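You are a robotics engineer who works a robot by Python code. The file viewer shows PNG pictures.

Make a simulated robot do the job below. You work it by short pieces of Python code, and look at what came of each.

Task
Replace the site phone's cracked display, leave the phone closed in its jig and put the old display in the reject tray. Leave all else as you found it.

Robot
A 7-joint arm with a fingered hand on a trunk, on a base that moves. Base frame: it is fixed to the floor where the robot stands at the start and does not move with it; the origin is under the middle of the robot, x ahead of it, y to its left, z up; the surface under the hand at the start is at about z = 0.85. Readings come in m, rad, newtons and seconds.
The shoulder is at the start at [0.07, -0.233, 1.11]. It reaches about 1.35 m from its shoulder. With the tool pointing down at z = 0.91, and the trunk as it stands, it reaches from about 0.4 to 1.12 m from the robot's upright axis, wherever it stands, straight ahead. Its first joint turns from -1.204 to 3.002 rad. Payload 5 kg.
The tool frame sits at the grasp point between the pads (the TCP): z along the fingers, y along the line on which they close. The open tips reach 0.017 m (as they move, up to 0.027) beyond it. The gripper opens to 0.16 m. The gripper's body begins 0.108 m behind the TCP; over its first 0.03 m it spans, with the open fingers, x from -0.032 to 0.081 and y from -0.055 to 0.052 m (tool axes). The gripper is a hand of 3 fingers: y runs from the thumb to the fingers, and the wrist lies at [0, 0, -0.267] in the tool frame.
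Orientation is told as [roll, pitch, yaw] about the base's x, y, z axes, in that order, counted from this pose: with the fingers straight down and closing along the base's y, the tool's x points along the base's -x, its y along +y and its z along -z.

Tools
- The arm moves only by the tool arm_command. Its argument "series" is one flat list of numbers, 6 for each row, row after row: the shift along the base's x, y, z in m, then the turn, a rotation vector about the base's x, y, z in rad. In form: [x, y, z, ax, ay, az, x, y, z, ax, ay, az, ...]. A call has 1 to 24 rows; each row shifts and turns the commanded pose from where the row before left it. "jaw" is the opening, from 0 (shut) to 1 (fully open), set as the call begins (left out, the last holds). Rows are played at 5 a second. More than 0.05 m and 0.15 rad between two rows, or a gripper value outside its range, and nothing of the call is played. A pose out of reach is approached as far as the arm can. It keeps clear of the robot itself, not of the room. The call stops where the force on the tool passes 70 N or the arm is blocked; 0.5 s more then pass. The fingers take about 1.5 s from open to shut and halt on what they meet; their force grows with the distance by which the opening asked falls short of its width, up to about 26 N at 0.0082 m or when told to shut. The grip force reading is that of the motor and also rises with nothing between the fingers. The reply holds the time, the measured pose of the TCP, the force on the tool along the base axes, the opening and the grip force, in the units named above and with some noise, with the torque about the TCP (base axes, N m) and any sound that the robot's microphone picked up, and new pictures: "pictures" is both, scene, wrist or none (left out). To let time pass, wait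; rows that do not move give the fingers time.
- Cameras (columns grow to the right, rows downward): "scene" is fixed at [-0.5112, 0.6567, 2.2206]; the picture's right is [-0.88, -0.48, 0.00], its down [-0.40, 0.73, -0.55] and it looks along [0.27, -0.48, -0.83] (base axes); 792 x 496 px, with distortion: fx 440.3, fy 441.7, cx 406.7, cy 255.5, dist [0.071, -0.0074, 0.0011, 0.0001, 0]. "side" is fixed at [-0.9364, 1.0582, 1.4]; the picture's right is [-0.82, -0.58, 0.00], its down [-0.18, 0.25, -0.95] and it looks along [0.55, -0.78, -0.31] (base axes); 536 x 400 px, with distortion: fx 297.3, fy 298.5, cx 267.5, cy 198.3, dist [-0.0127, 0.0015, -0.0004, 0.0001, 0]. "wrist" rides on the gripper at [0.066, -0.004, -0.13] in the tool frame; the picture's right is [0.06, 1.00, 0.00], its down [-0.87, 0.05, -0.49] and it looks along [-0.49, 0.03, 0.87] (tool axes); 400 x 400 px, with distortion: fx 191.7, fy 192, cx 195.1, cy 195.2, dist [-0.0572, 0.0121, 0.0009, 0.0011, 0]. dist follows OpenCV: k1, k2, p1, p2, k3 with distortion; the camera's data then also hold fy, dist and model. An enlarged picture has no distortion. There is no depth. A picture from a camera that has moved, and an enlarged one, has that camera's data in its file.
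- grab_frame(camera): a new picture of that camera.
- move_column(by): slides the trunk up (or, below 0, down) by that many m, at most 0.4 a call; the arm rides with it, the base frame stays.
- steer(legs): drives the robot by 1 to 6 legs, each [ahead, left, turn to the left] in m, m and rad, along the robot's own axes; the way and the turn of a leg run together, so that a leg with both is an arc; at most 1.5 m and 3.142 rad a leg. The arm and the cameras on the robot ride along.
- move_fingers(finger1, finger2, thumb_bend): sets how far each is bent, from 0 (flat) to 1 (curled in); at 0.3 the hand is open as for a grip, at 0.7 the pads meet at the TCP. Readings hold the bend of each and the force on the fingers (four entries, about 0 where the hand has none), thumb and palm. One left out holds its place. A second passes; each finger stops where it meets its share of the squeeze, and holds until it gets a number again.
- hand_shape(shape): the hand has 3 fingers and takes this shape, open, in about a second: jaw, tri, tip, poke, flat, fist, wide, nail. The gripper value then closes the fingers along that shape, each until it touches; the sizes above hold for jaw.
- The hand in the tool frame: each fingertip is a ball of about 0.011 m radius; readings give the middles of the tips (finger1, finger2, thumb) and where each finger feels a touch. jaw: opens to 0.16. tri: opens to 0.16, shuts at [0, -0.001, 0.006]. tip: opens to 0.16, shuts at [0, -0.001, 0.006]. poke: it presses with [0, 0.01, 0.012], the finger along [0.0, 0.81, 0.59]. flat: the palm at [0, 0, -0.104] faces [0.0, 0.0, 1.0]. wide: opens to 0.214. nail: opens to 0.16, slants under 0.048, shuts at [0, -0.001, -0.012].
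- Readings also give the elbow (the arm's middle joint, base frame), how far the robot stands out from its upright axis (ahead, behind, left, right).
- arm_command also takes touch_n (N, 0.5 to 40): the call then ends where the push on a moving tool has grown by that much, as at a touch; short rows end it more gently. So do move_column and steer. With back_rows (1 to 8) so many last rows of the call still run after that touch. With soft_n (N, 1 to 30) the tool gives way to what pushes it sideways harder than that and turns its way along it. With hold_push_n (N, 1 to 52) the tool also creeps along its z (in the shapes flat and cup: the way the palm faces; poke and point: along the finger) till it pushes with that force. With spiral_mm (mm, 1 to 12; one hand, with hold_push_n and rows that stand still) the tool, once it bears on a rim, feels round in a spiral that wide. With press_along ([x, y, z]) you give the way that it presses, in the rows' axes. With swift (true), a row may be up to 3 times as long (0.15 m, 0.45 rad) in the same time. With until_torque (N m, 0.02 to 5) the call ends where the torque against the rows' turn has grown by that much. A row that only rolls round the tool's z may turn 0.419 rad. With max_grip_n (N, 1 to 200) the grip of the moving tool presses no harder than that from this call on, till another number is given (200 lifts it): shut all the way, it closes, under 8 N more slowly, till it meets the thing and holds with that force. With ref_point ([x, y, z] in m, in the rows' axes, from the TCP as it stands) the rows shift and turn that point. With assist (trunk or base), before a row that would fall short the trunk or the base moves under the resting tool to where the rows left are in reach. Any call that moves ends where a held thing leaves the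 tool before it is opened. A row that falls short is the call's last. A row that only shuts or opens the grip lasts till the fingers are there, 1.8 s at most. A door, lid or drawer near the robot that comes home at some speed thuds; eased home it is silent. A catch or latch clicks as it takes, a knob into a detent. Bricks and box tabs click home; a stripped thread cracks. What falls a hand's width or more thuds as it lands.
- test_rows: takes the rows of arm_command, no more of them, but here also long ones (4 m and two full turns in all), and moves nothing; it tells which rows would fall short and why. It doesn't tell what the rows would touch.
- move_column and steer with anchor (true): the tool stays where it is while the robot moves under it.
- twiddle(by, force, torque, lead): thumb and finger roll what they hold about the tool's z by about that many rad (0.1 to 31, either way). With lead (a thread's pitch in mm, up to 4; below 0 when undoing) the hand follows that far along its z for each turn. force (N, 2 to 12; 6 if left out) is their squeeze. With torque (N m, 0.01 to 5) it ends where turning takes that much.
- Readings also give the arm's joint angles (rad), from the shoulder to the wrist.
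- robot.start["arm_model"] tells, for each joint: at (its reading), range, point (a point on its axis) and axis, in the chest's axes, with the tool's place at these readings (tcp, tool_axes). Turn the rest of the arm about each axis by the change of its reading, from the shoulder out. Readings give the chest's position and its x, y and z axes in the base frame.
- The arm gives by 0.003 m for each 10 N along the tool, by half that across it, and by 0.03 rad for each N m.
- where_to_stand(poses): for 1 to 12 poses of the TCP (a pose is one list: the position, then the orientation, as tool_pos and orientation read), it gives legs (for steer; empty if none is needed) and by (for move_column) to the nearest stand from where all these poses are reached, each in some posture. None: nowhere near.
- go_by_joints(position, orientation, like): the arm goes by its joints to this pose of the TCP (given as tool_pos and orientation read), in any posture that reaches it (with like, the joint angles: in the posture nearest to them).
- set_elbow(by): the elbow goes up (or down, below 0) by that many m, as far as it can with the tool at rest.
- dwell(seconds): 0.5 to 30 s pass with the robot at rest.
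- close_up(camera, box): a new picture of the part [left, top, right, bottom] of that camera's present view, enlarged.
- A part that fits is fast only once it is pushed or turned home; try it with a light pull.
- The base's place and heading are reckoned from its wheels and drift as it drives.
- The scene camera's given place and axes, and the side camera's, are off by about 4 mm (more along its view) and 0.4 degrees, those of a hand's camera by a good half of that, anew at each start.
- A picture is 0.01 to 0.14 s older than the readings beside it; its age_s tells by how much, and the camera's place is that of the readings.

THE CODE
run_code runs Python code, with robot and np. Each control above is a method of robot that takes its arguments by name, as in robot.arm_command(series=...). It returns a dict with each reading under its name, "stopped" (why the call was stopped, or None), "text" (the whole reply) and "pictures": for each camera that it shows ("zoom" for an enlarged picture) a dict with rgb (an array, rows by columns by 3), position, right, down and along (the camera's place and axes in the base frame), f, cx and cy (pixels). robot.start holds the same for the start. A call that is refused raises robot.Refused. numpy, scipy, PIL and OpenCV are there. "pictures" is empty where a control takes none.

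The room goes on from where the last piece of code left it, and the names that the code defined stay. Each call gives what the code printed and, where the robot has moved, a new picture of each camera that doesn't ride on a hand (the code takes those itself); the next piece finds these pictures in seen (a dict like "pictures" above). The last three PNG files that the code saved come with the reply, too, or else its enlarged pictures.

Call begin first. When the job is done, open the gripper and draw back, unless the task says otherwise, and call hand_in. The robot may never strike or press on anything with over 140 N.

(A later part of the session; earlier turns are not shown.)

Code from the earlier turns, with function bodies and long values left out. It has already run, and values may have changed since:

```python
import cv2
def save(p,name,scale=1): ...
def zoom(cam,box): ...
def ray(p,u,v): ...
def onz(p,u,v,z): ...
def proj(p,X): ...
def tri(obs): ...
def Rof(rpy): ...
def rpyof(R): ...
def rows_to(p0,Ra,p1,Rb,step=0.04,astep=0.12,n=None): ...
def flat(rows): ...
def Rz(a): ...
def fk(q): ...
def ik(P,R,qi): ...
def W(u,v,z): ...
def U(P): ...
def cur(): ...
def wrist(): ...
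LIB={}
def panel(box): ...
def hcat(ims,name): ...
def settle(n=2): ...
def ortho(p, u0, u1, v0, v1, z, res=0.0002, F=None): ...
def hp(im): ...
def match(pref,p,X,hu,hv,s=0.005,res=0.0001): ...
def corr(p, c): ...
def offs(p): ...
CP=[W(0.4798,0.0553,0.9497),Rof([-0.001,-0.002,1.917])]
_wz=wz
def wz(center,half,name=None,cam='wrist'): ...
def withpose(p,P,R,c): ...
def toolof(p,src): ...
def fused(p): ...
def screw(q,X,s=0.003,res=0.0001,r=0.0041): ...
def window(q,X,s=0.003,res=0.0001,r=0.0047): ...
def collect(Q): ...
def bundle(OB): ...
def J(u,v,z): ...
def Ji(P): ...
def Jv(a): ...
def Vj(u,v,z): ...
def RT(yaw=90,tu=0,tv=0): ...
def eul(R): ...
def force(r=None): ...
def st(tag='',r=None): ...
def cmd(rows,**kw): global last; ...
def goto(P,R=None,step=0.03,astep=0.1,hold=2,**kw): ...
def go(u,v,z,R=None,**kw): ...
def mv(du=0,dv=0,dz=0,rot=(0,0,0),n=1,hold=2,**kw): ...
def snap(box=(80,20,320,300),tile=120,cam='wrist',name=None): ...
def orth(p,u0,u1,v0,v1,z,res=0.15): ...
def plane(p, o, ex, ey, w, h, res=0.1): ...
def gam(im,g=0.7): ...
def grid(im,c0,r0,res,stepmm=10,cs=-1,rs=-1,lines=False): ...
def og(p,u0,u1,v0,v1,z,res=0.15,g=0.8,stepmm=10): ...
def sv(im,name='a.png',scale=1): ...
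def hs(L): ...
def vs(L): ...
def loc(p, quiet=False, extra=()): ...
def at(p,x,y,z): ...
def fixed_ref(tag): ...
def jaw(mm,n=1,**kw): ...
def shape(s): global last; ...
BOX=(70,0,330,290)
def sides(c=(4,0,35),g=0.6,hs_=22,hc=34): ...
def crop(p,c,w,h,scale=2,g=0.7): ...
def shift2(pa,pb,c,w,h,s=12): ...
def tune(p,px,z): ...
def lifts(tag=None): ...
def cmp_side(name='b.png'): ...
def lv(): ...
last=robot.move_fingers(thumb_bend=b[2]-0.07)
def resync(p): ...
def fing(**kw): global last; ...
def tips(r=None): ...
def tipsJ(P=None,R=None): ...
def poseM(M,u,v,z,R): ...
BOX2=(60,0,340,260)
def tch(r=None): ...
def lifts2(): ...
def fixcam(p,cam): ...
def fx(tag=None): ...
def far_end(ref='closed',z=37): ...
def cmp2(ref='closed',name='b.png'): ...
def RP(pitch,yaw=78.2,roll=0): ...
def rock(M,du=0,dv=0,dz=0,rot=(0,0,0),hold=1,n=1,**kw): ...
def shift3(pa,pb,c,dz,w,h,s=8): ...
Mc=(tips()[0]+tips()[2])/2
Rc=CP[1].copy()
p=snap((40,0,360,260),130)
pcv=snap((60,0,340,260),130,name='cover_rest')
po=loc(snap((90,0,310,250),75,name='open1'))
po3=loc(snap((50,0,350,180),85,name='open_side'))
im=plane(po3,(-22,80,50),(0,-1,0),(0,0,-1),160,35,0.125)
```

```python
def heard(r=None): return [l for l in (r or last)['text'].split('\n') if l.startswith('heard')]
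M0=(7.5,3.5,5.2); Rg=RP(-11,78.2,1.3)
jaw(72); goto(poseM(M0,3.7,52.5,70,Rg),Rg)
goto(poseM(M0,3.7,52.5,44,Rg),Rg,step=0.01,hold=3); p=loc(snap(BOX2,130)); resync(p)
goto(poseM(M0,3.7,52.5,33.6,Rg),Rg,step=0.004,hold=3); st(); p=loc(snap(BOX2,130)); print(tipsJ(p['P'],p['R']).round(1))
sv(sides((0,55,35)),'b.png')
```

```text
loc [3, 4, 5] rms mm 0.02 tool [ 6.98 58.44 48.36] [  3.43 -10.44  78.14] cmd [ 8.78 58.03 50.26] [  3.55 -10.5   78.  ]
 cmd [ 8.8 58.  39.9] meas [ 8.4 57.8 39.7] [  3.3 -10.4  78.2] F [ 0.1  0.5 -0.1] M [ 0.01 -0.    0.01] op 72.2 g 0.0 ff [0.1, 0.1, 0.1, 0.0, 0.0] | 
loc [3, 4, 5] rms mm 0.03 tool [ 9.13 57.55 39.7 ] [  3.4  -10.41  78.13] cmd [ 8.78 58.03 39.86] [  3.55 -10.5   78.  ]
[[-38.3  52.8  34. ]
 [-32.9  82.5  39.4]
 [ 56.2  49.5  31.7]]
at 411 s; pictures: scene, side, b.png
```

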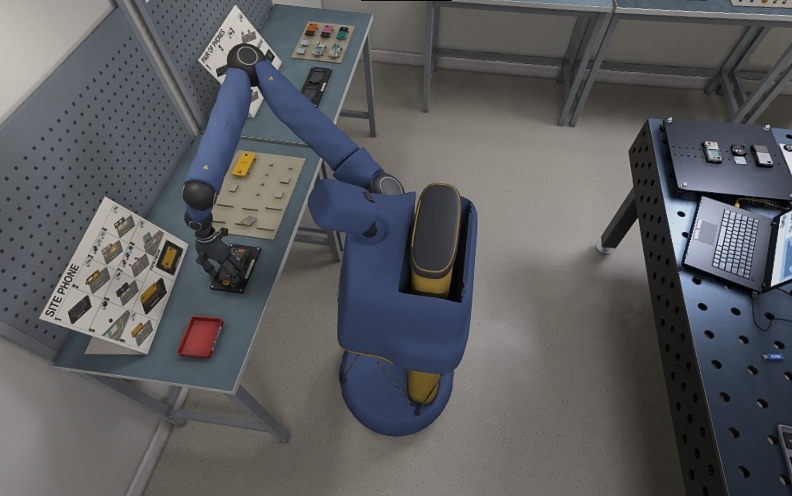

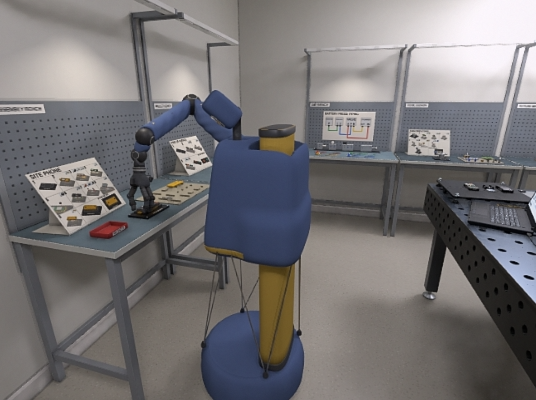

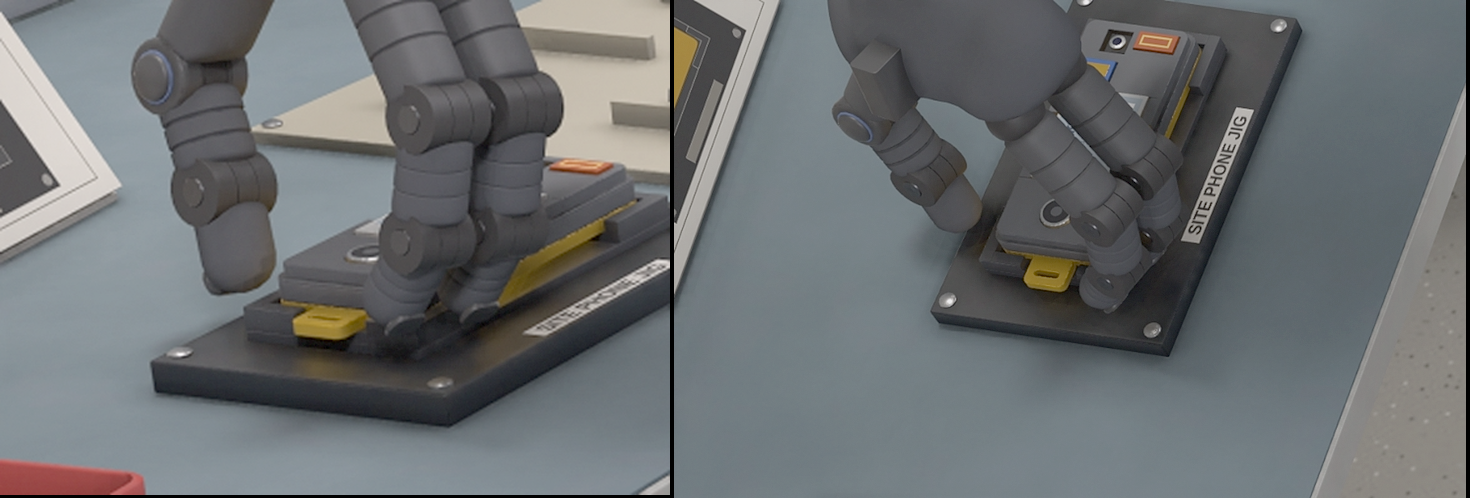

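```python
rock(M0,rot=(2.5,-0.7,0),hold=2)
jaw(62); jaw(0,n=10,max_grip_n=200); st('closed'); print(tch()); fing(finger2=0.70); settle(3); st('pinch'); print(tips().round(1).tolist(),tch())
p=loc(snap(BOX2,130)); print(tipsJ(p['P'],p['R']).round(1)); print(far_end('open',33)); cmp2('open')
```

```text
closed cmd [ 8.7 57.8 40.2] meas [10.7 57.4 43.6] [  3.3 -13.1  78.1] F [ 0.1 -0.2  1.9] M [-0.06  0.01  0.04] op 31.8 g 26.1 ff [14.8, 0.0, 0.0, 0.0, 20.5] | 
[[-24.9, 51.8, 33.2], None, [31.1, 52.8, 35.5]]
pinch cmd [ 8.7 57.8 40.2] meas [10.7 57.4 43.8] [  3.3 -13.1  78.1] F [ 4.4 -0.2  5.2] M [-0.03  0.02  0.02] op 54.9 g 17.7 ff [14.6, 0.0, 0.0, 0.0, 20.0] | 
[[15.1, 40.6, 6.0], [-14.5, 10.3, 6.2], [0.0, -28.6, 2.8]] [[-23.8, 53.1, 33.4], None, [30.5, 52.4, 35.0]]
loc [3, 4] rms mm 0.06 tool [10.58 57.49 43.12] [  3.31 -13.12  78.11] cmd [ 8.7  57.75 40.15] [  3.38 -13.09  78.03]
[[-32.3  52.3  36.1]
 [  3.3  74.7  41. ]
 [ 38.6  52.6  38.8]]
[ 0.   -0.    0.99]
at 418 s; pictures: scene, side, b.png
```

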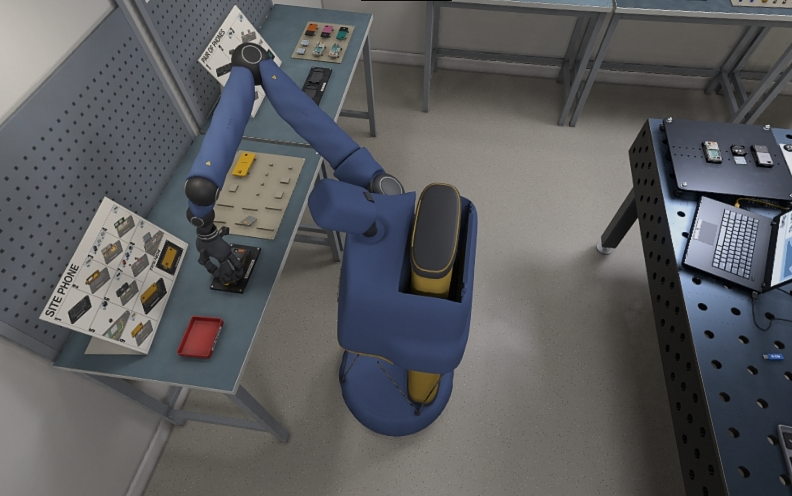

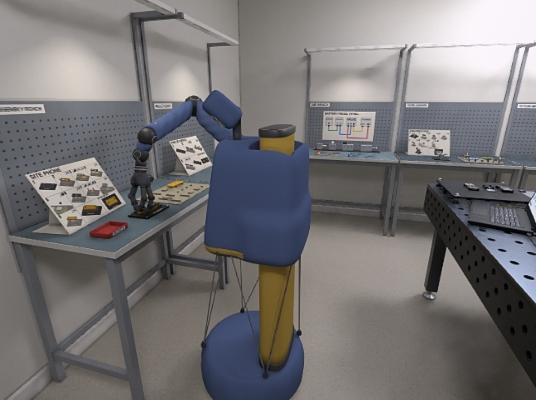

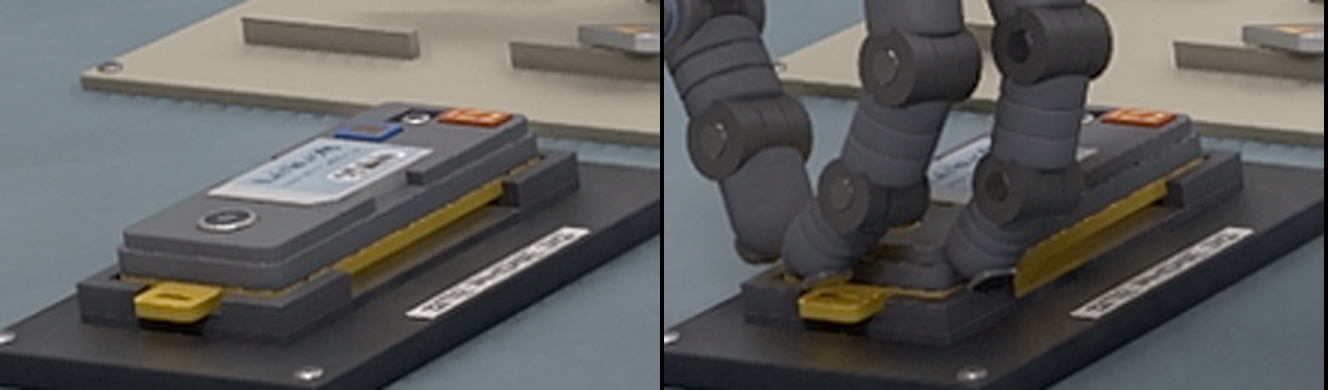

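```python
mv(dz=2.5); jaw(76,n=3); mv(dz=25,n=2); go(4,20,130,RT(90)); jaw(120,n=2)
def toolplane(p,x,y0=-40,y1=80,z0=-110,z1=30,res=0.3):
    YY,ZZ=np.meshgrid(np.arange(y0,y1,res),np.arange(z0,z1,res))
    X=p['P']+(np.stack([np.full(YY.size,x),YY.ravel(),ZZ.ravel()],1)/1000)@p['R'].T
    px=proj(p,X).astype(np.float32)
    im=cv2.remap(np.ascontiguousarray(p['rgb']),px[:,0].reshape(YY.shape),px[:,1].reshape(YY.shape),cv2.INTER_CUBIC)
    return grid(gam(im,0.55),y0,z0,res,10,cs=1,rs=1)
ims=[]
for b in [0.7,0.78,0.84,0.9]:
    fing(finger2=b); fing(finger2=b); settle(1); print(b,tips()[1].round(1),last['bend'])
    p=snap((110,130,400,400),150); ims.append(toolplane(p,-4,z0=-80,res=0.33))
sv(hs(ims)); fx(); cmp2('open')
```

```text
0.7 [-14.9  11.    5.9] [0.4, 0.7, 0.42]
0.78 [-15.2  -6.1  -6.2] [0.4, 0.78, 0.42]
0.84 [-14.8 -15.5 -18.1] [0.4, 0.84, 0.41]
0.9 [-14.9 -21.  -29.8] [0.4, 0.9, 0.37]
at 434 s; pictures: scene, side, a.png, b.png
```

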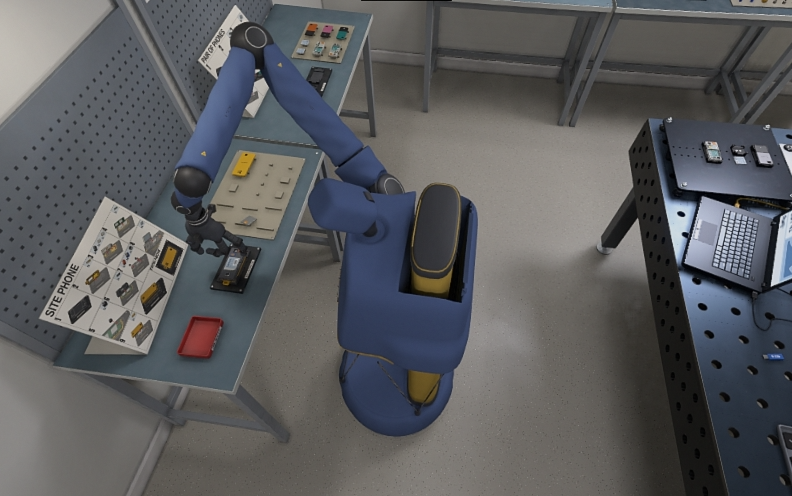

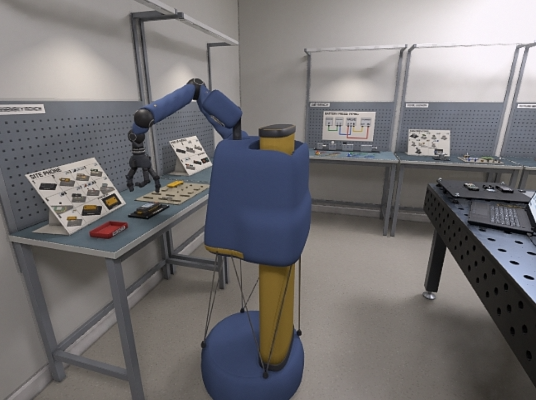

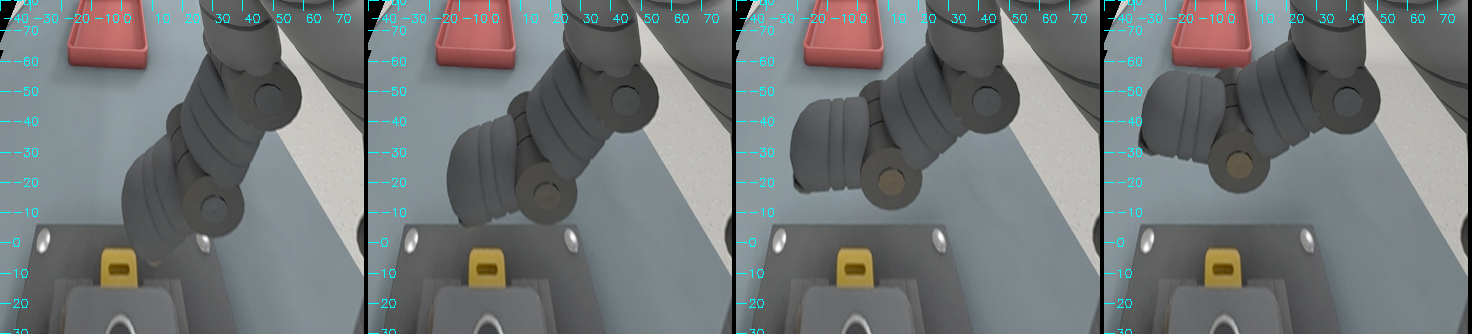

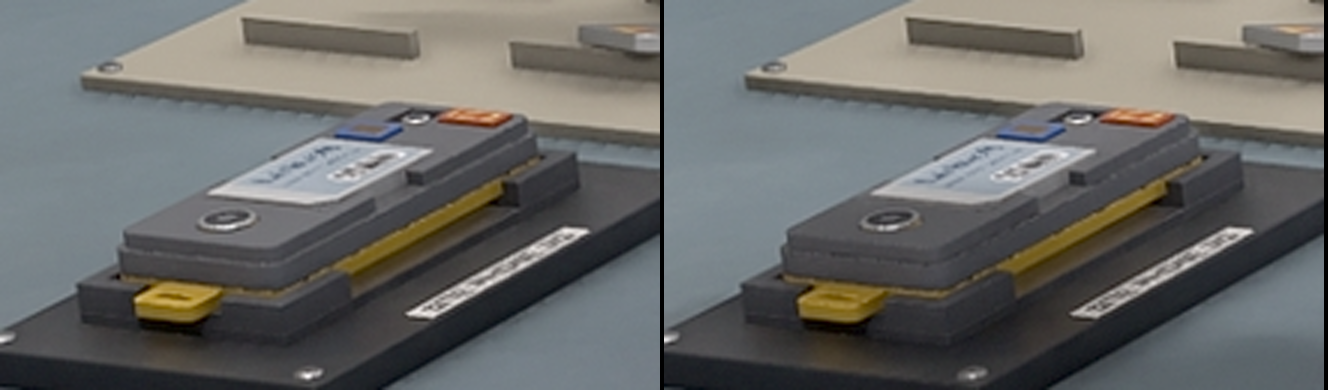

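```python
M0=(7.5,3.5,5.2); Rg=RP(50,78.2,1.0)
rows=rows_to(CP[0],CP[1],poseM(M0,3.7,30.5,90,Rg),Rg)+[[0,0,-0.03,0,0,0]]*2
t=robot.test_rows(series=flat(rows))['text']; print(t)
if t.startswith('every'):
    jaw(52,n=3); goto(poseM(M0,3.7,30.5,90,Rg),Rg,hold=3); st(); print(last['joint angles'],last['elbow'])
    ims=[]
    for b in [0.92,0.96,1.0]:
        fing(finger2=b); fing(finger2=b); settle(1); print(b,tips().round(1).tolist(),last['bend'],last['finger forces'])
        p=snap((110,130,400,400),150); ims.append(toolplane(p,-4,y0=-60,z0=-80,res=0.33))
    sv(hs(ims)); sv(sides((0,55,85),hs_=30,hc=45),'b.png')
```

```text
would fall short: row 8 (row 8: the arm would meet the robot's body; short by 0.005 m and 0.105 rad; the last pose is in reach with the trunk moved by 0.05 m; with assist the robot looks for a place from which the rows are in reach)
fingertips at the last pose, as now bent (base frame): [[0.356, 0.227, 0.876], [0.436, 0.29, 0.89], [0.494, 0.264, 0.886]]
at 434 s; pictures: scene, side
```

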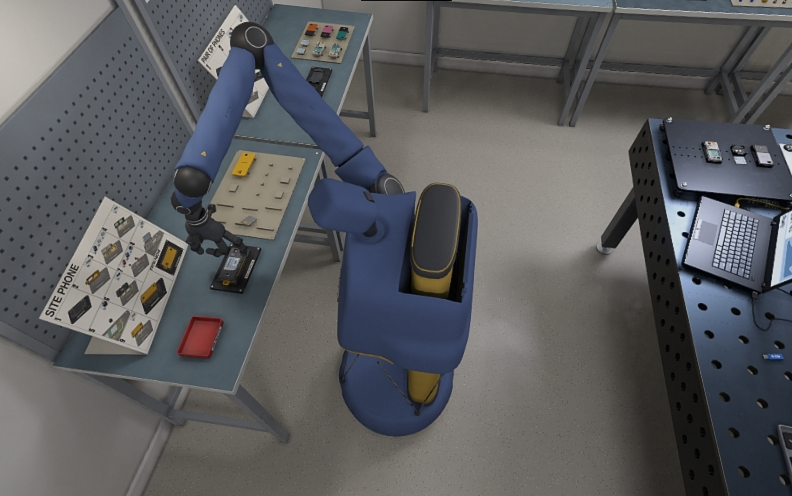

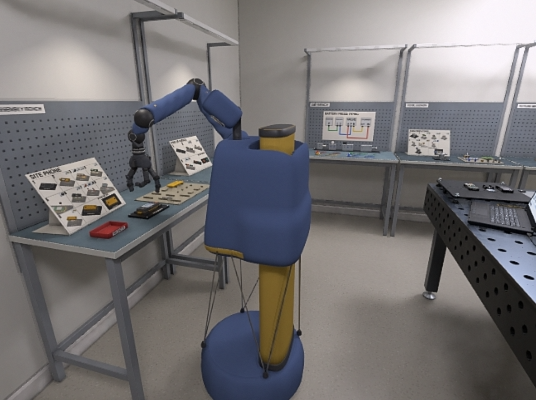

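```python
jaw(72,n=3); Rg=RT(90,0,1.0)
go(4,-12,60,Rg); go(4,-12,44,Rg,step=0.008,hold=3); p=loc(snap(BOX,130)); resync(p)
go(4,-12,35.8,Rg,step=0.004,hold=3); p=loc(snap(BOX,130)); print(tipsJ(p['P'],p['R']).round(1))
jaw(62); jaw(0,n=8,max_grip_n=200); settle(2); st('grip'); print(tch())
for i in range(8):
    mv(dv=-1.0); st('pre'); 
    if force()[1]>11 or heard(): break
print(far_end('open',33),tch()); cmp2('open')
```

```text
loc [5, 6, 7, 8] rms mm 0.02 tool [  4.41 -12.31  45.34] [ 0.89 -0.08 90.16] cmd [  4. -12.  44.] [ 1.  0. 90.]
loc [5, 6, 7, 8] rms mm 0.05 tool [  3.97 -11.61  35.93] [ 1.32 -0.06 89.66] cmd [  4.  -12.   35.8] [ 1.  0. 90.]
[[-41.7 -26.3  30.5]
 [-42.6   4.3  31.1]
 [ 51.8 -11.9  30. ]]
grip cmd [  4.  -12.   35.8] meas [  5.2 -11.   36.5] [ 1.4 -0.1 89.6] F [ 0.2 -0.1  0. ] M [ 0.02 -0.02  0.04] op 50.8 g 25.7 ff [11.6, 12.4, 0.0, 0.0, 23.9] | 
[[-23.6, -25.2, 31.6], [-23.2, 3.8, 31.3], [33.4, -11.7, 30.3]]
pre cmd [  4.  -13.   35.8] meas [  4.5 -13.1  35.5] [ 1.5 -0.1 89.7] F [ 0.3  0.8 -0.5] M [0.01 0.03 0.04] op 50.6 g 25.8 ff [11.5, 12.5, 0.0, 0.0, 24.0] | 
pre cmd [  4.  -14.   35.8] meas [  4.5 -13.3  36. ] [ 1.5 -0.2 89.7] F [-0.7  4.3 -0. ] M [ 0.04 -0.01  0.01] op 50.6 g 26.3 ff [11.4, 12.6, 0.1, 0.0, 23.7] | 
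pre cmd [  4.  -15.   35.8] meas [  4.5 -13.6  35.7] [ 1.5 -0.2 89.7] F [-0.9  6.9  0. ] M [ 0.02  0.05 -0.01] op 50.6 g 26.2 ff [11.9, 12.6, 0.0, 0.0, 23.8] | 
pre cmd [  4.  -16.   35.8] meas [  3.5 -12.9  34.8] [ 1.4 -0.2 89.8] F [ 1.1  8.1 -0. ] M [ 0.07  0.01 -0.01] op 50.6 g 25.5 ff [12.2, 12.3, 0.1, 0.0, 26.0] | 
pre cmd [  4.  -17.   35.8] meas [  3.6 -13.   34.8] [ 1.4 -0.2 89.8] F [ 0.2 10.7  0. ] M [ 0.09  0.05 -0.01] op 50.6 g 26.3 ff [12.7, 12.8, 0.0, 0.0, 25.3] | 
pre cmd [  4.  -18.   35.8] meas [  3.7 -13.4  35.3] [ 1.4 -0.2 89.9] F [-0.1 14.2 -0.3] M [ 0.08 -0.03 -0.07] op 50.6 g 26.1 ff [13.0, 12.8, 0.1, 0.0, 25.1] | 
[-9.78 -2.57  0.43] [[-24.2, -27.8, 29.4], [-24.5, 2.0, 29.8], [32.0, -13.6, 29.1]]
at 448 s; pictures: scene, side, b.png
```

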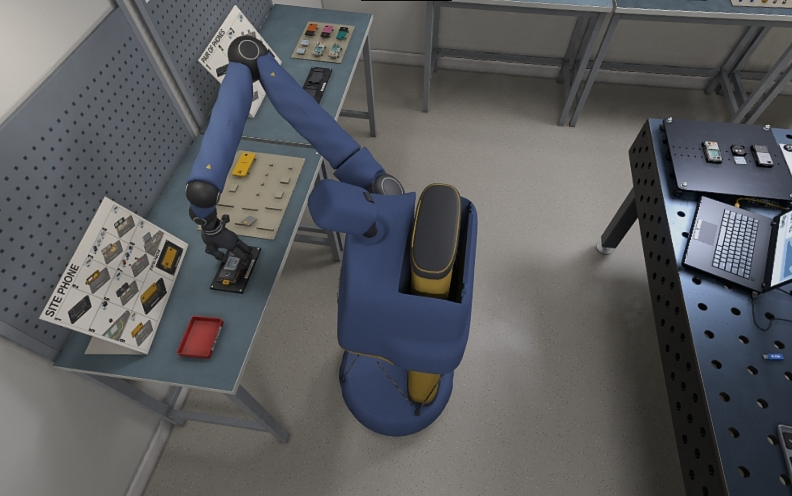

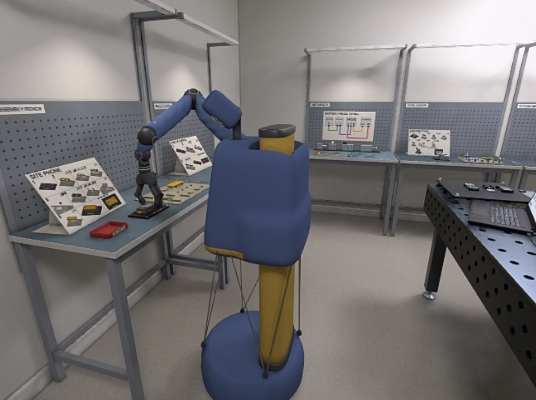

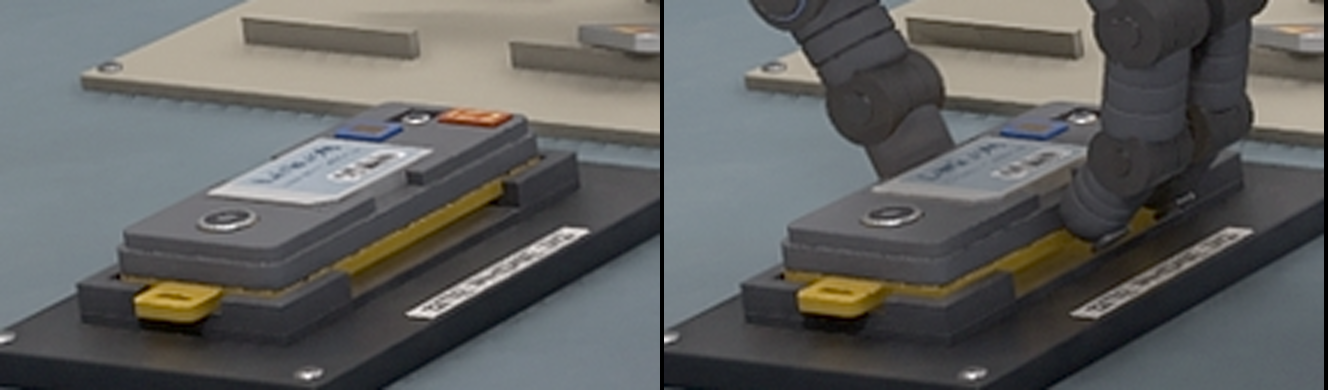

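```python
def lifts3():
    fx(); a=LIB['SD_open']; b=LIB['SD']
    return np.array([shift2(a,b,(3.5,47,38),24,12,s=8)[1],shift2(a,b,(14,-33,38),22,8,s=8)[1],shift2(a,b,(3.5,73,24),22,10,s=8)[1]])
print(lifts3())
for i in range(9):
    mv(dz=0.5,rot=(-0.8,0,0),hold=1); st(i); L=lifts3(); print('    spk,sim,tab',L)
    if heard() or L.max()>2.0 or last['stopped']: break
cmp2('open')
```

```text
[1.48 0.51 1.72]
0 cmd [  4.  -18.   36.3] meas [  3.7 -13.3  35.3] [ 1.3  0.3 89.9] F [-0.1 13.3  0.1] M [ 0.13  0.05 -0.04] op 50.6 g 25.4 ff [13.1, 13.0, 0.0, 0.1, 24.8] | 
    spk,sim,tab [1.48 0.51 1.72]
1 cmd [  4.  -18.   36.8] meas [  3.5 -12.9  36.4] [ 1.2  1.3 89.9] F [-2.3 14.5 -0.6] M [ 0.22  0.01 -0.05] op 50.6 g 26.3 ff [13.2, 13.2, 0.0, 0.0, 24.3] | 
    spk,sim,tab [2.97 1.03 3.43]
at 449 s; pictures: scene, side, b.png
```

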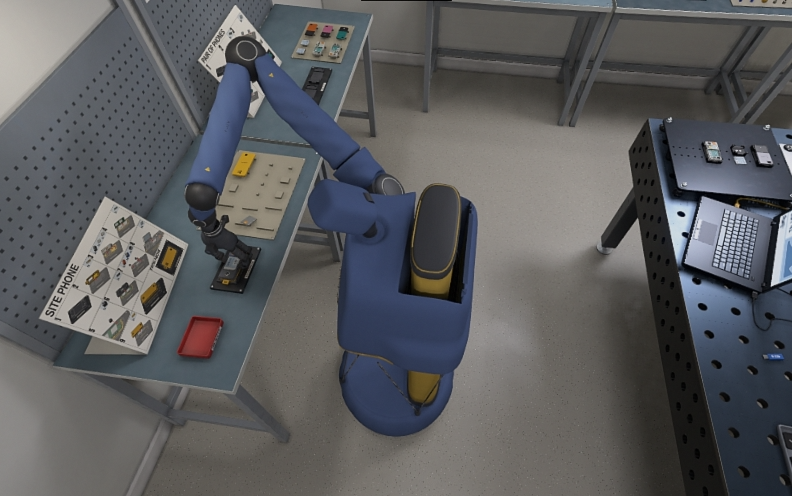

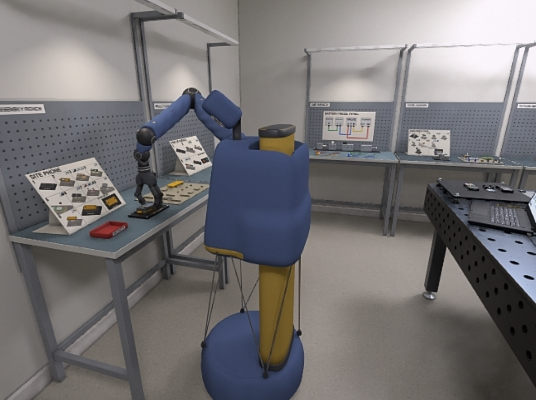

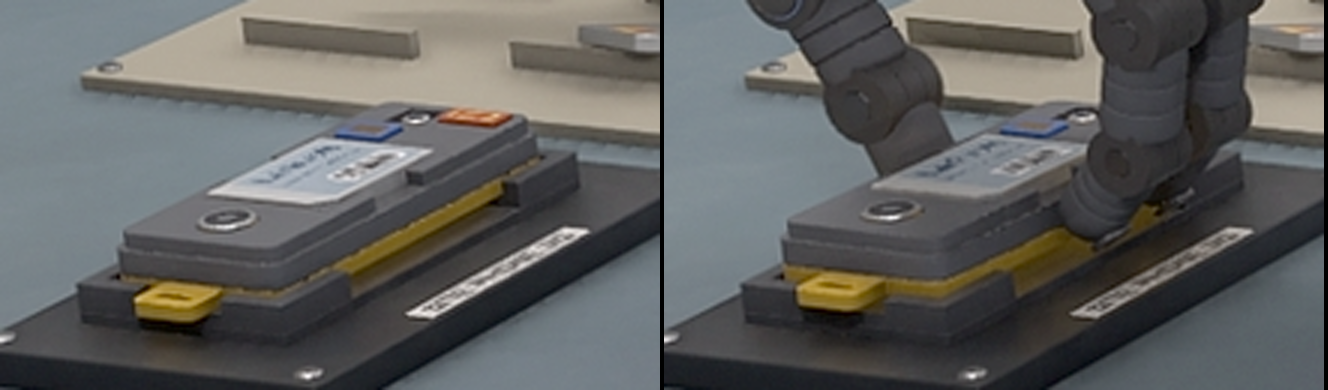

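```python
for i in range(6):
    mv(rot=(-1.5,0,0),hold=1); st(i); L=lifts3(); print('    spk,sim,tab',L)
    if heard() or L.max()>5.0 or L[1]>2.5 or last['stopped']: break
print(tch())
cmp2('open')
```

```text
0 cmd [  4.  -18.   36.8] meas [  3.3 -13.   36. ] [ 1.4  2.8 90. ] F [ 0.9 17.8 -0.4] M [ 0.2  -0.02  0.  ] op 50.6 g 25.9 ff [11.4, 13.0, 0.1, 0.0, 25.1] | 
    spk,sim,tab [1.73 0.77 1.96]
1 cmd [  4.  -18.   36.8] meas [  3.4 -13.1  36.2] [ 1.3  4.  89.9] F [-0.4 15.  -0.7] M [ 0.19  0.05 -0.01] op 50.5 g 26.1 ff [11.5, 13.1, 0.1, 0.1, 24.4] | 
    spk,sim,tab [2.47 1.03 2.7 ]
2 cmd [  4.  -18.   36.8] meas [  3.5 -13.3  36. ] [ 1.3  5.7 90.2] F [-0.4 15.9 -0.9] M [0.21 0.01 0.01] op 50.5 g 26.1 ff [11.9, 13.3, 0.0, 0.1, 24.8] | 
    spk,sim,tab [1.24 0.77 1.47]
3 cmd [  4.  -18.   36.8] meas [  3.4 -13.3  36.2] [ 1.1  7.  90.1] F [-0.9 13.8 -0.4] M [0.24 0.09 0.03] op 50.5 g 25.6 ff [12.2, 13.2, 0.0, 0.0, 24.3] | 
    spk,sim,tab [1.48 1.03 1.72]
4 cmd [  4.  -18.   36.8] meas [  3.5 -13.3  36.1] [ 1.3  8.6 90. ] F [-2.2 13.8  0.6] M [0.19 0.02 0.05] op 50.5 g 25.6 ff [12.1, 13.7, 0.1, 0.0, 24.0] | 
    spk,sim,tab [0.74 0.77 0.98]
5 cmd [  4.  -18.   36.8] meas [  3.4 -13.4  36.1] [ 1.5 10.1 90.2] F [-0.7 11.7  0.5] M [ 0.17  0.04 -0.01] op 50.5 g 25.8 ff [12.1, 12.8, 0.1, 0.1, 24.4] | 
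    spk,sim,tab [0.49 0.77 0.74]
[[-24.5, -28.7, 33.9], [-24.7, 0.3, 28.0], [31.3, -14.4, 29.9]]
at 452 s; pictures: scene, side, b.png
```

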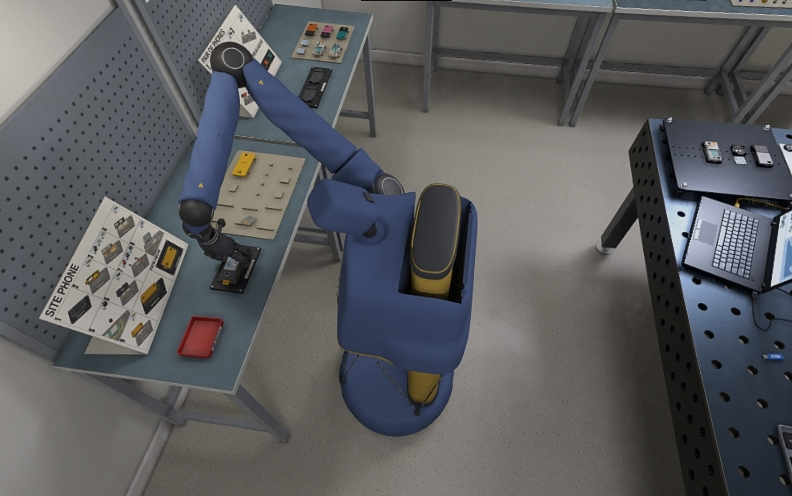

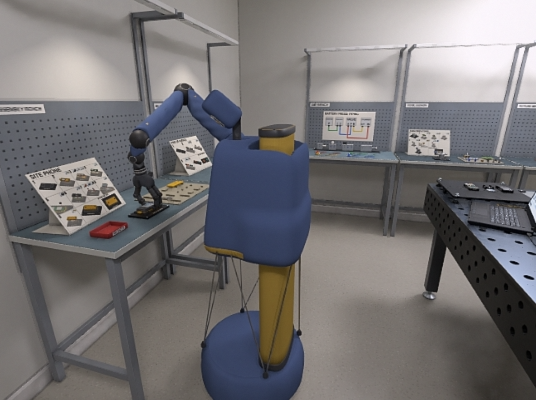

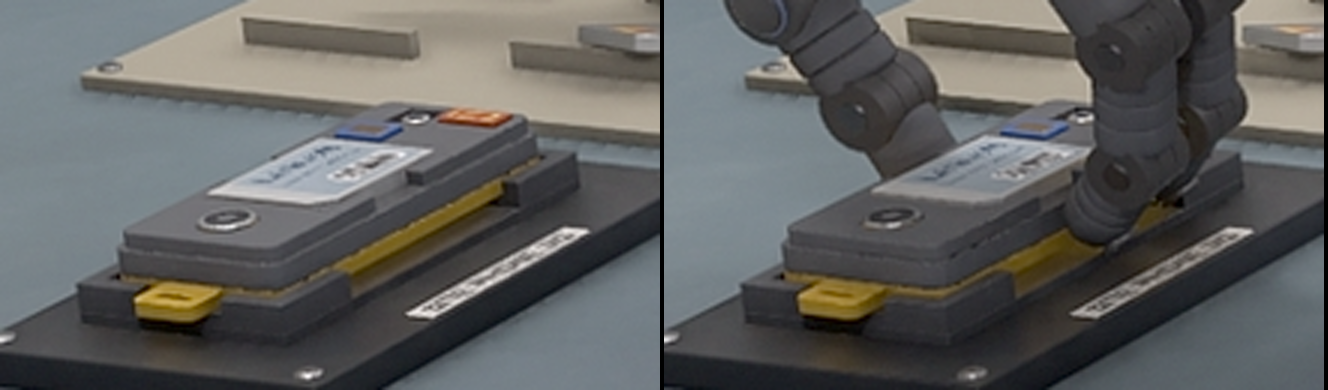

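```python
mv(dv=4,n=2); st(); jaw(72,n=3); mv(dz=30,n=2); print(lifts3())
cS=np.array(robot.start['pictures']['side']['position']); Pp=J(-60,150,170); d=Pp-cS; d/=np.linalg.norm(d)
yv=np.cross([0,0,-1],d); yv/=np.linalg.norm(yv); zv=np.cross(d,yv); Rp=np.stack([d,yv,zv],1); print(eul(Rp))
go(4,20,150,RT(100)); goto(Pp,Rp,hold=3); st()
shape('nail'); ims=[]
for o in [60,52,48,42]:
    jaw(o,n=2); settle(2); print(o,tips().round(1).tolist())
    z=fixcam(_wz(Pp,20,cam='side'),'side'); z['P'],z['R']=cur(); ims.append(toolplane(z,-8,y0=-65,y1=65,z0=-45,z1=25,res=0.19))
sv(vs([hs(ims[:2]),hs(ims[2:])]))
```

```text
cmd [  4.  -14.   36.8] meas [  3.5 -13.2  35.7] [ 1.5 10.4 90.2] F [ 1.5  4.1 -0.1] M [0.12 0.03 0.01] op 50.5 g 26.0 ff [11.6, 12.4, 0.0, 0.0, 25.3] | 
[-0.25 -0.   -0.  ]
[  0.     -14.6919 130.9222]
 cmd [-60. 150. 170.] meas [-60.2 150.5 168.4] [  0.1 -14.5 131.1] F [-0.2  0.9 -0.1] M [-0.03  0.    0.  ] op 71.6 g 0.0 ff [0.0, 0.0, 0.1, 0.0, 0.0] | 
60 [[14.8, 41.8, -2.1], [-14.7, 41.1, -3.0], [0.0, -42.0, -4.3]]
52 [[15.5, 36.1, -7.9], [-14.7, 36.6, -7.7], [-0.5, -37.7, -10.3]]
48 [[14.9, 34.8, -11.2], [-14.7, 33.4, -10.8], [-0.2, -36.8, -12.6]]
42 [[15.1, 30.1, -11.8], [-14.7, 31.7, -11.9], [0.0, -32.7, -13.4]]
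at 468 s; pictures: scene, side, a.png
```

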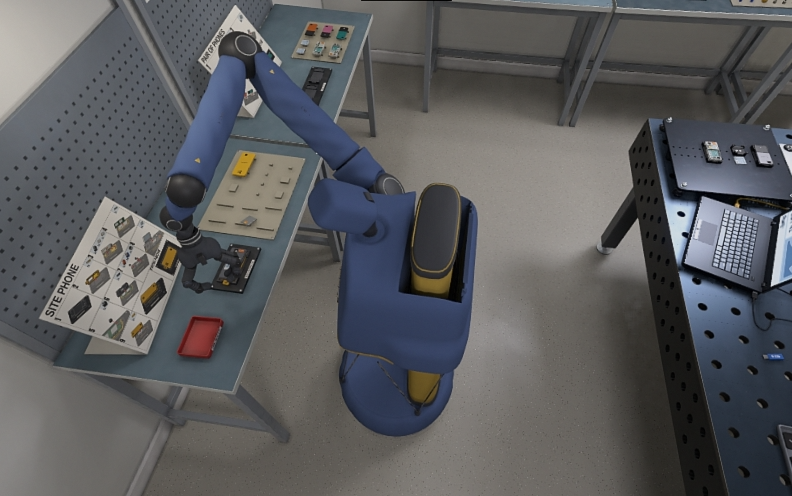

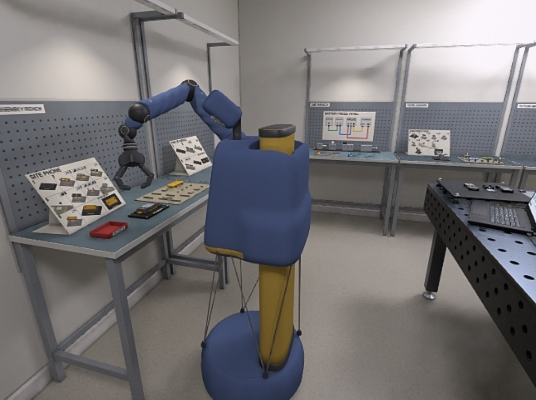

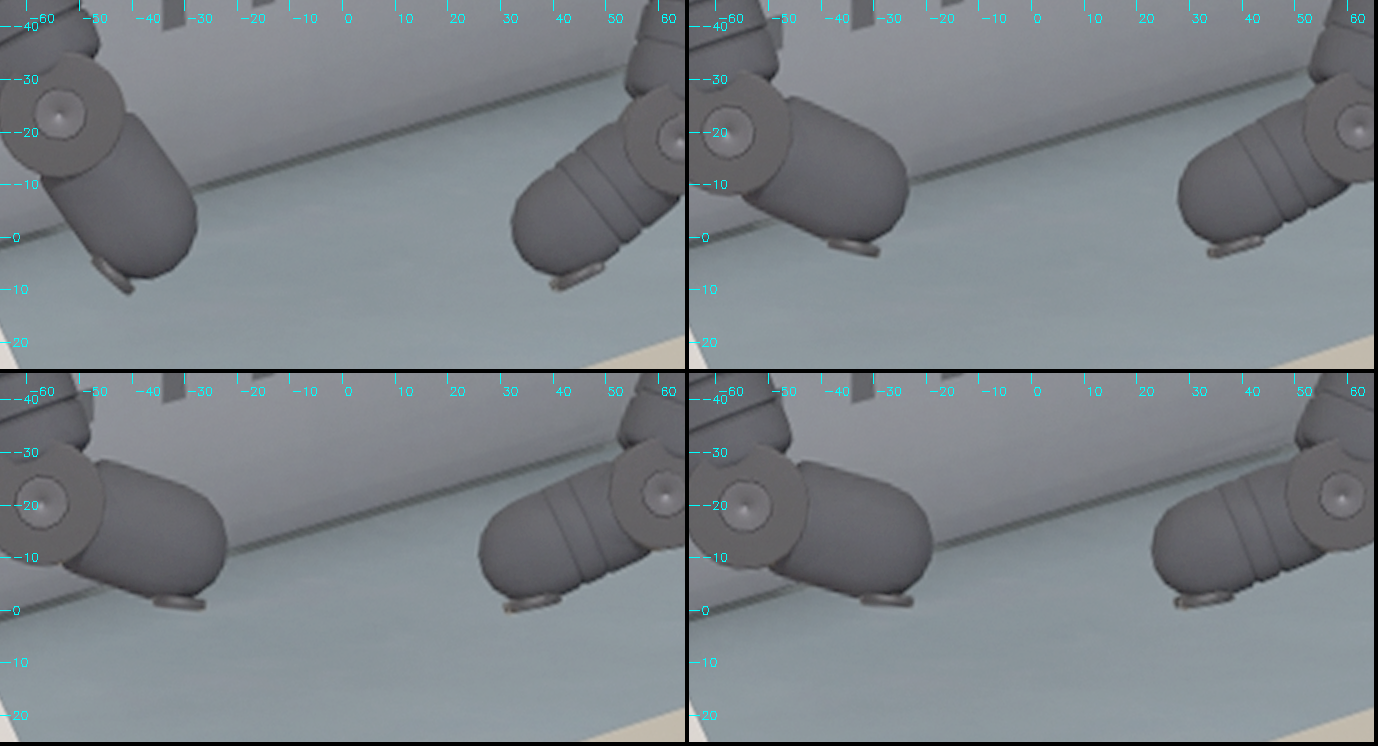

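```python
jaw(48,n=2); settle(1)
M0=(7.5,0.3,-0.5); Rg=RP(-6,78.2,0.3)
go(4,60,130,RT(100)); goto(poseM(M0,3.7,51.5,60,Rg),Rg)
goto(poseM(M0,3.7,51.5,45,Rg),Rg,step=0.008,hold=3); p=loc(snap(BOX2,130)); resync(p)
goto(poseM(M0,3.7,51.5,34.8,Rg),Rg,step=0.003,hold=3,touch_n=2.5); st(); p=loc(snap(BOX2,110)); print(tipsJ(p['P'],p['R']).round(1),tch(),Ji(p['P']+p['R']@np.array(M0)/1000))
sv(sides((0,55,35),hs_=16,hc=26),'b.png'); sv(gam(p['rgb'],0.7),'a.png',0.8)
```

```text
loc [3, 4] rms mm 0.02 tool [ 5.19 58.87 44.45] [ 1.81 -5.87 78.25] cmd [ 5.52 58.79 45.25] [ 1.52 -5.81 78.14]
 cmd [ 5.5 58.8 35.1] meas [ 5.6 58.9 35.5] [ 1.4 -5.7 77.9] F [ 0.  0. -0.] M [ 0.03  0.01 -0.02] op 48.3 g 0.1 ff [0.1, 0.0, 0.0, 0.0, 0.0] | 
loc [3, 4] rms mm 0.05 tool [ 5.4  58.45 35.44] [ 1.43 -5.71 77.92] cmd [ 5.52 58.79 35.05] [ 1.52 -5.81 78.14]
[[-30.5  49.4  46.8]
 [-25.6  79.   50. ]
 [ 40.6  49.3  48.1]] None [ 3.5507 51.1677 35.2021]
at 475 s; pictures: scene, side, b.png, a.png
```

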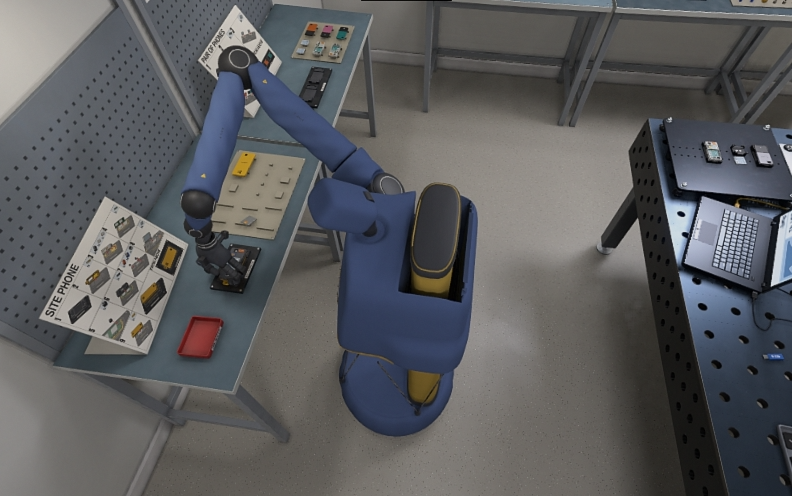

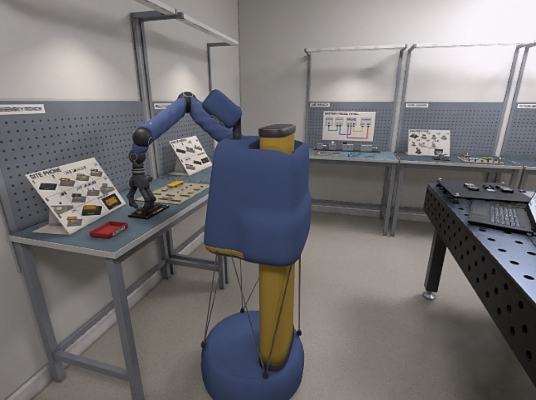

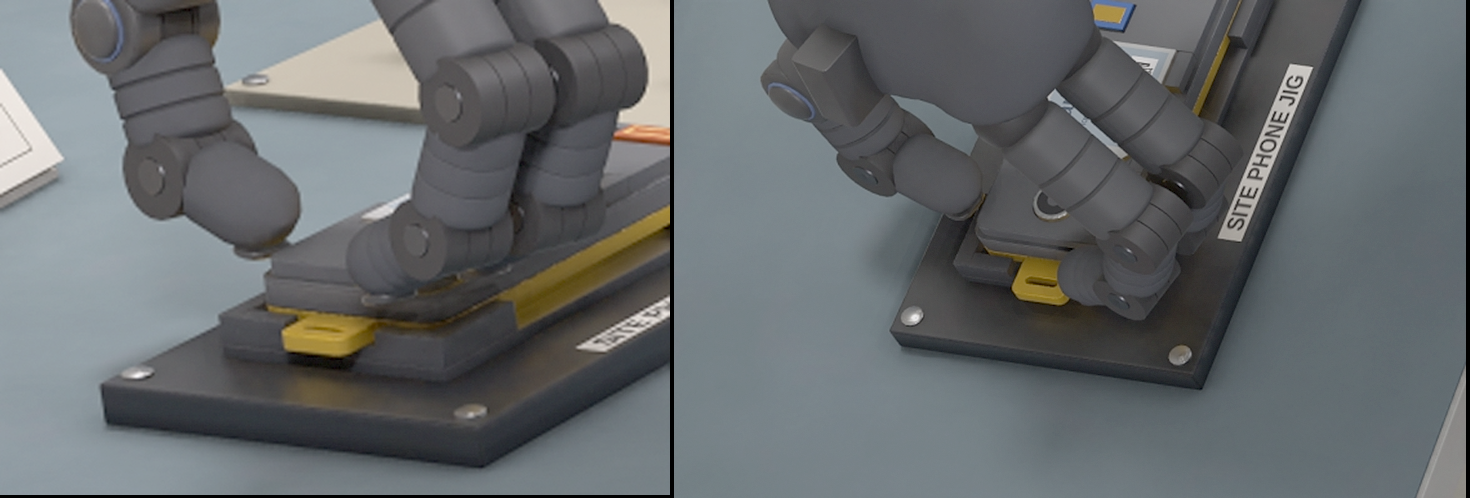

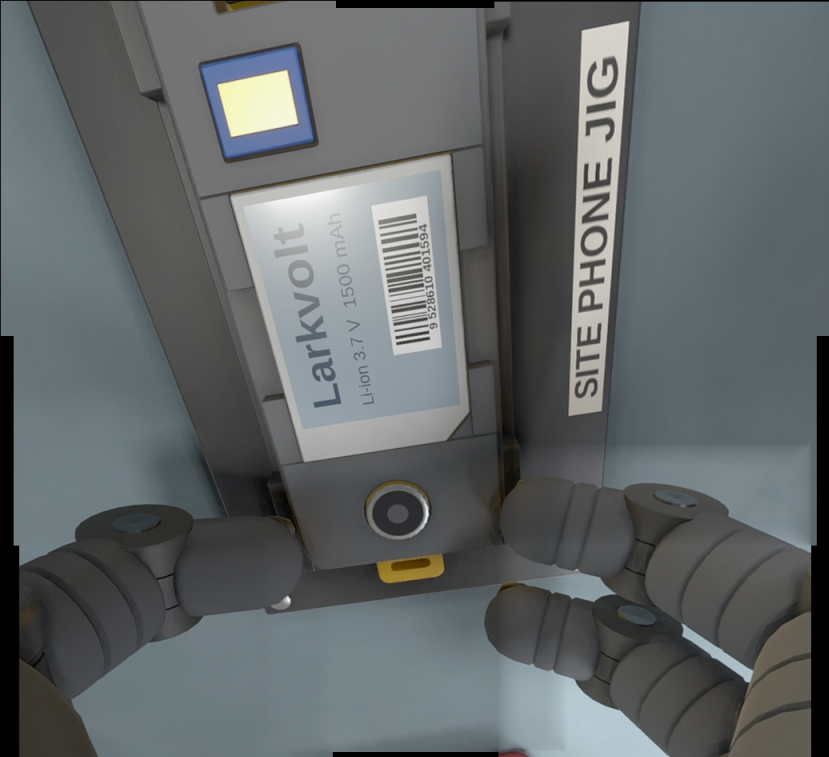

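```python
mv(dz=-1.3,du=0.4); 
for o in [44,40,36]:
    jaw(o,n=2); st(o); print('   ',tch(),tips().round(1).tolist())
p=loc(snap(BOX2,130)); print(tipsJ(p['P'],p['R']).round(1))
sv(sides((0,55,35),hs_=16,hc=26),'b.png')
```

```text
44 cmd [ 5.9 58.8 33.8] meas [ 6.4 59.  33.6] [ 1.4 -5.7 77.9] F [ 0.  -0.2 -0.1] M [-0.01  0.01  0.01] op 43.2 g 0.0 ff [0.5, 0.0, 0.0, 0.0, 0.0] | 
    [[-21.9, 50.3, 37.8], None, None] [[14.6, 32.8, -11.8], [-15.1, 32.5, -11.9], [0.2, -33.8, -13.3]]
40 cmd [ 5.9 58.8 33.8] meas [ 6.  58.2 33.8] [ 1.4 -5.7 78. ] F [ 0.9 -0.1  0.3] M [-0.01 -0.03  0.06] op 41.9 g 6.6 ff [4.3, 0.0, 0.0, 0.0, 6.7] | 
    [[-22.9, 53.1, 36.5], None, [29.7, 46.1, 34.0]] [[14.6, 32.8, -11.8], [-15.5, 29.1, -12.8], [0.6, -32.0, -12.7]]
36 cmd [ 5.9 58.8 33.8] meas [ 6.3 58.1 34.1] [ 1.4 -5.7 78. ] F [ 3.1 -0.6  0.6] M [-0.03  0.    0.02] op 38.8 g 11.8 ff [7.9, 0.1, 0.0, 0.1, 11.6] | 
    [[-21.9, 53.1, 35.4], None, [29.5, 46.1, 33.2]] [[14.8, 33.3, -11.0], [-14.9, 25.6, -14.9], [-0.6, -33.0, -12.4]]
loc [3, 4] rms mm 0.05 tool [ 6.58 58.21 34.17] [ 1.43 -5.7  78.01] cmd [ 5.92 58.79 33.75] [ 1.52 -5.81 78.14]
[[-29.   49.5  44.5]
 [-15.3  76.4  51.1]
 [ 39.   50.8  45.7]]
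at 479 s; pictures: scene, side, b.png
```

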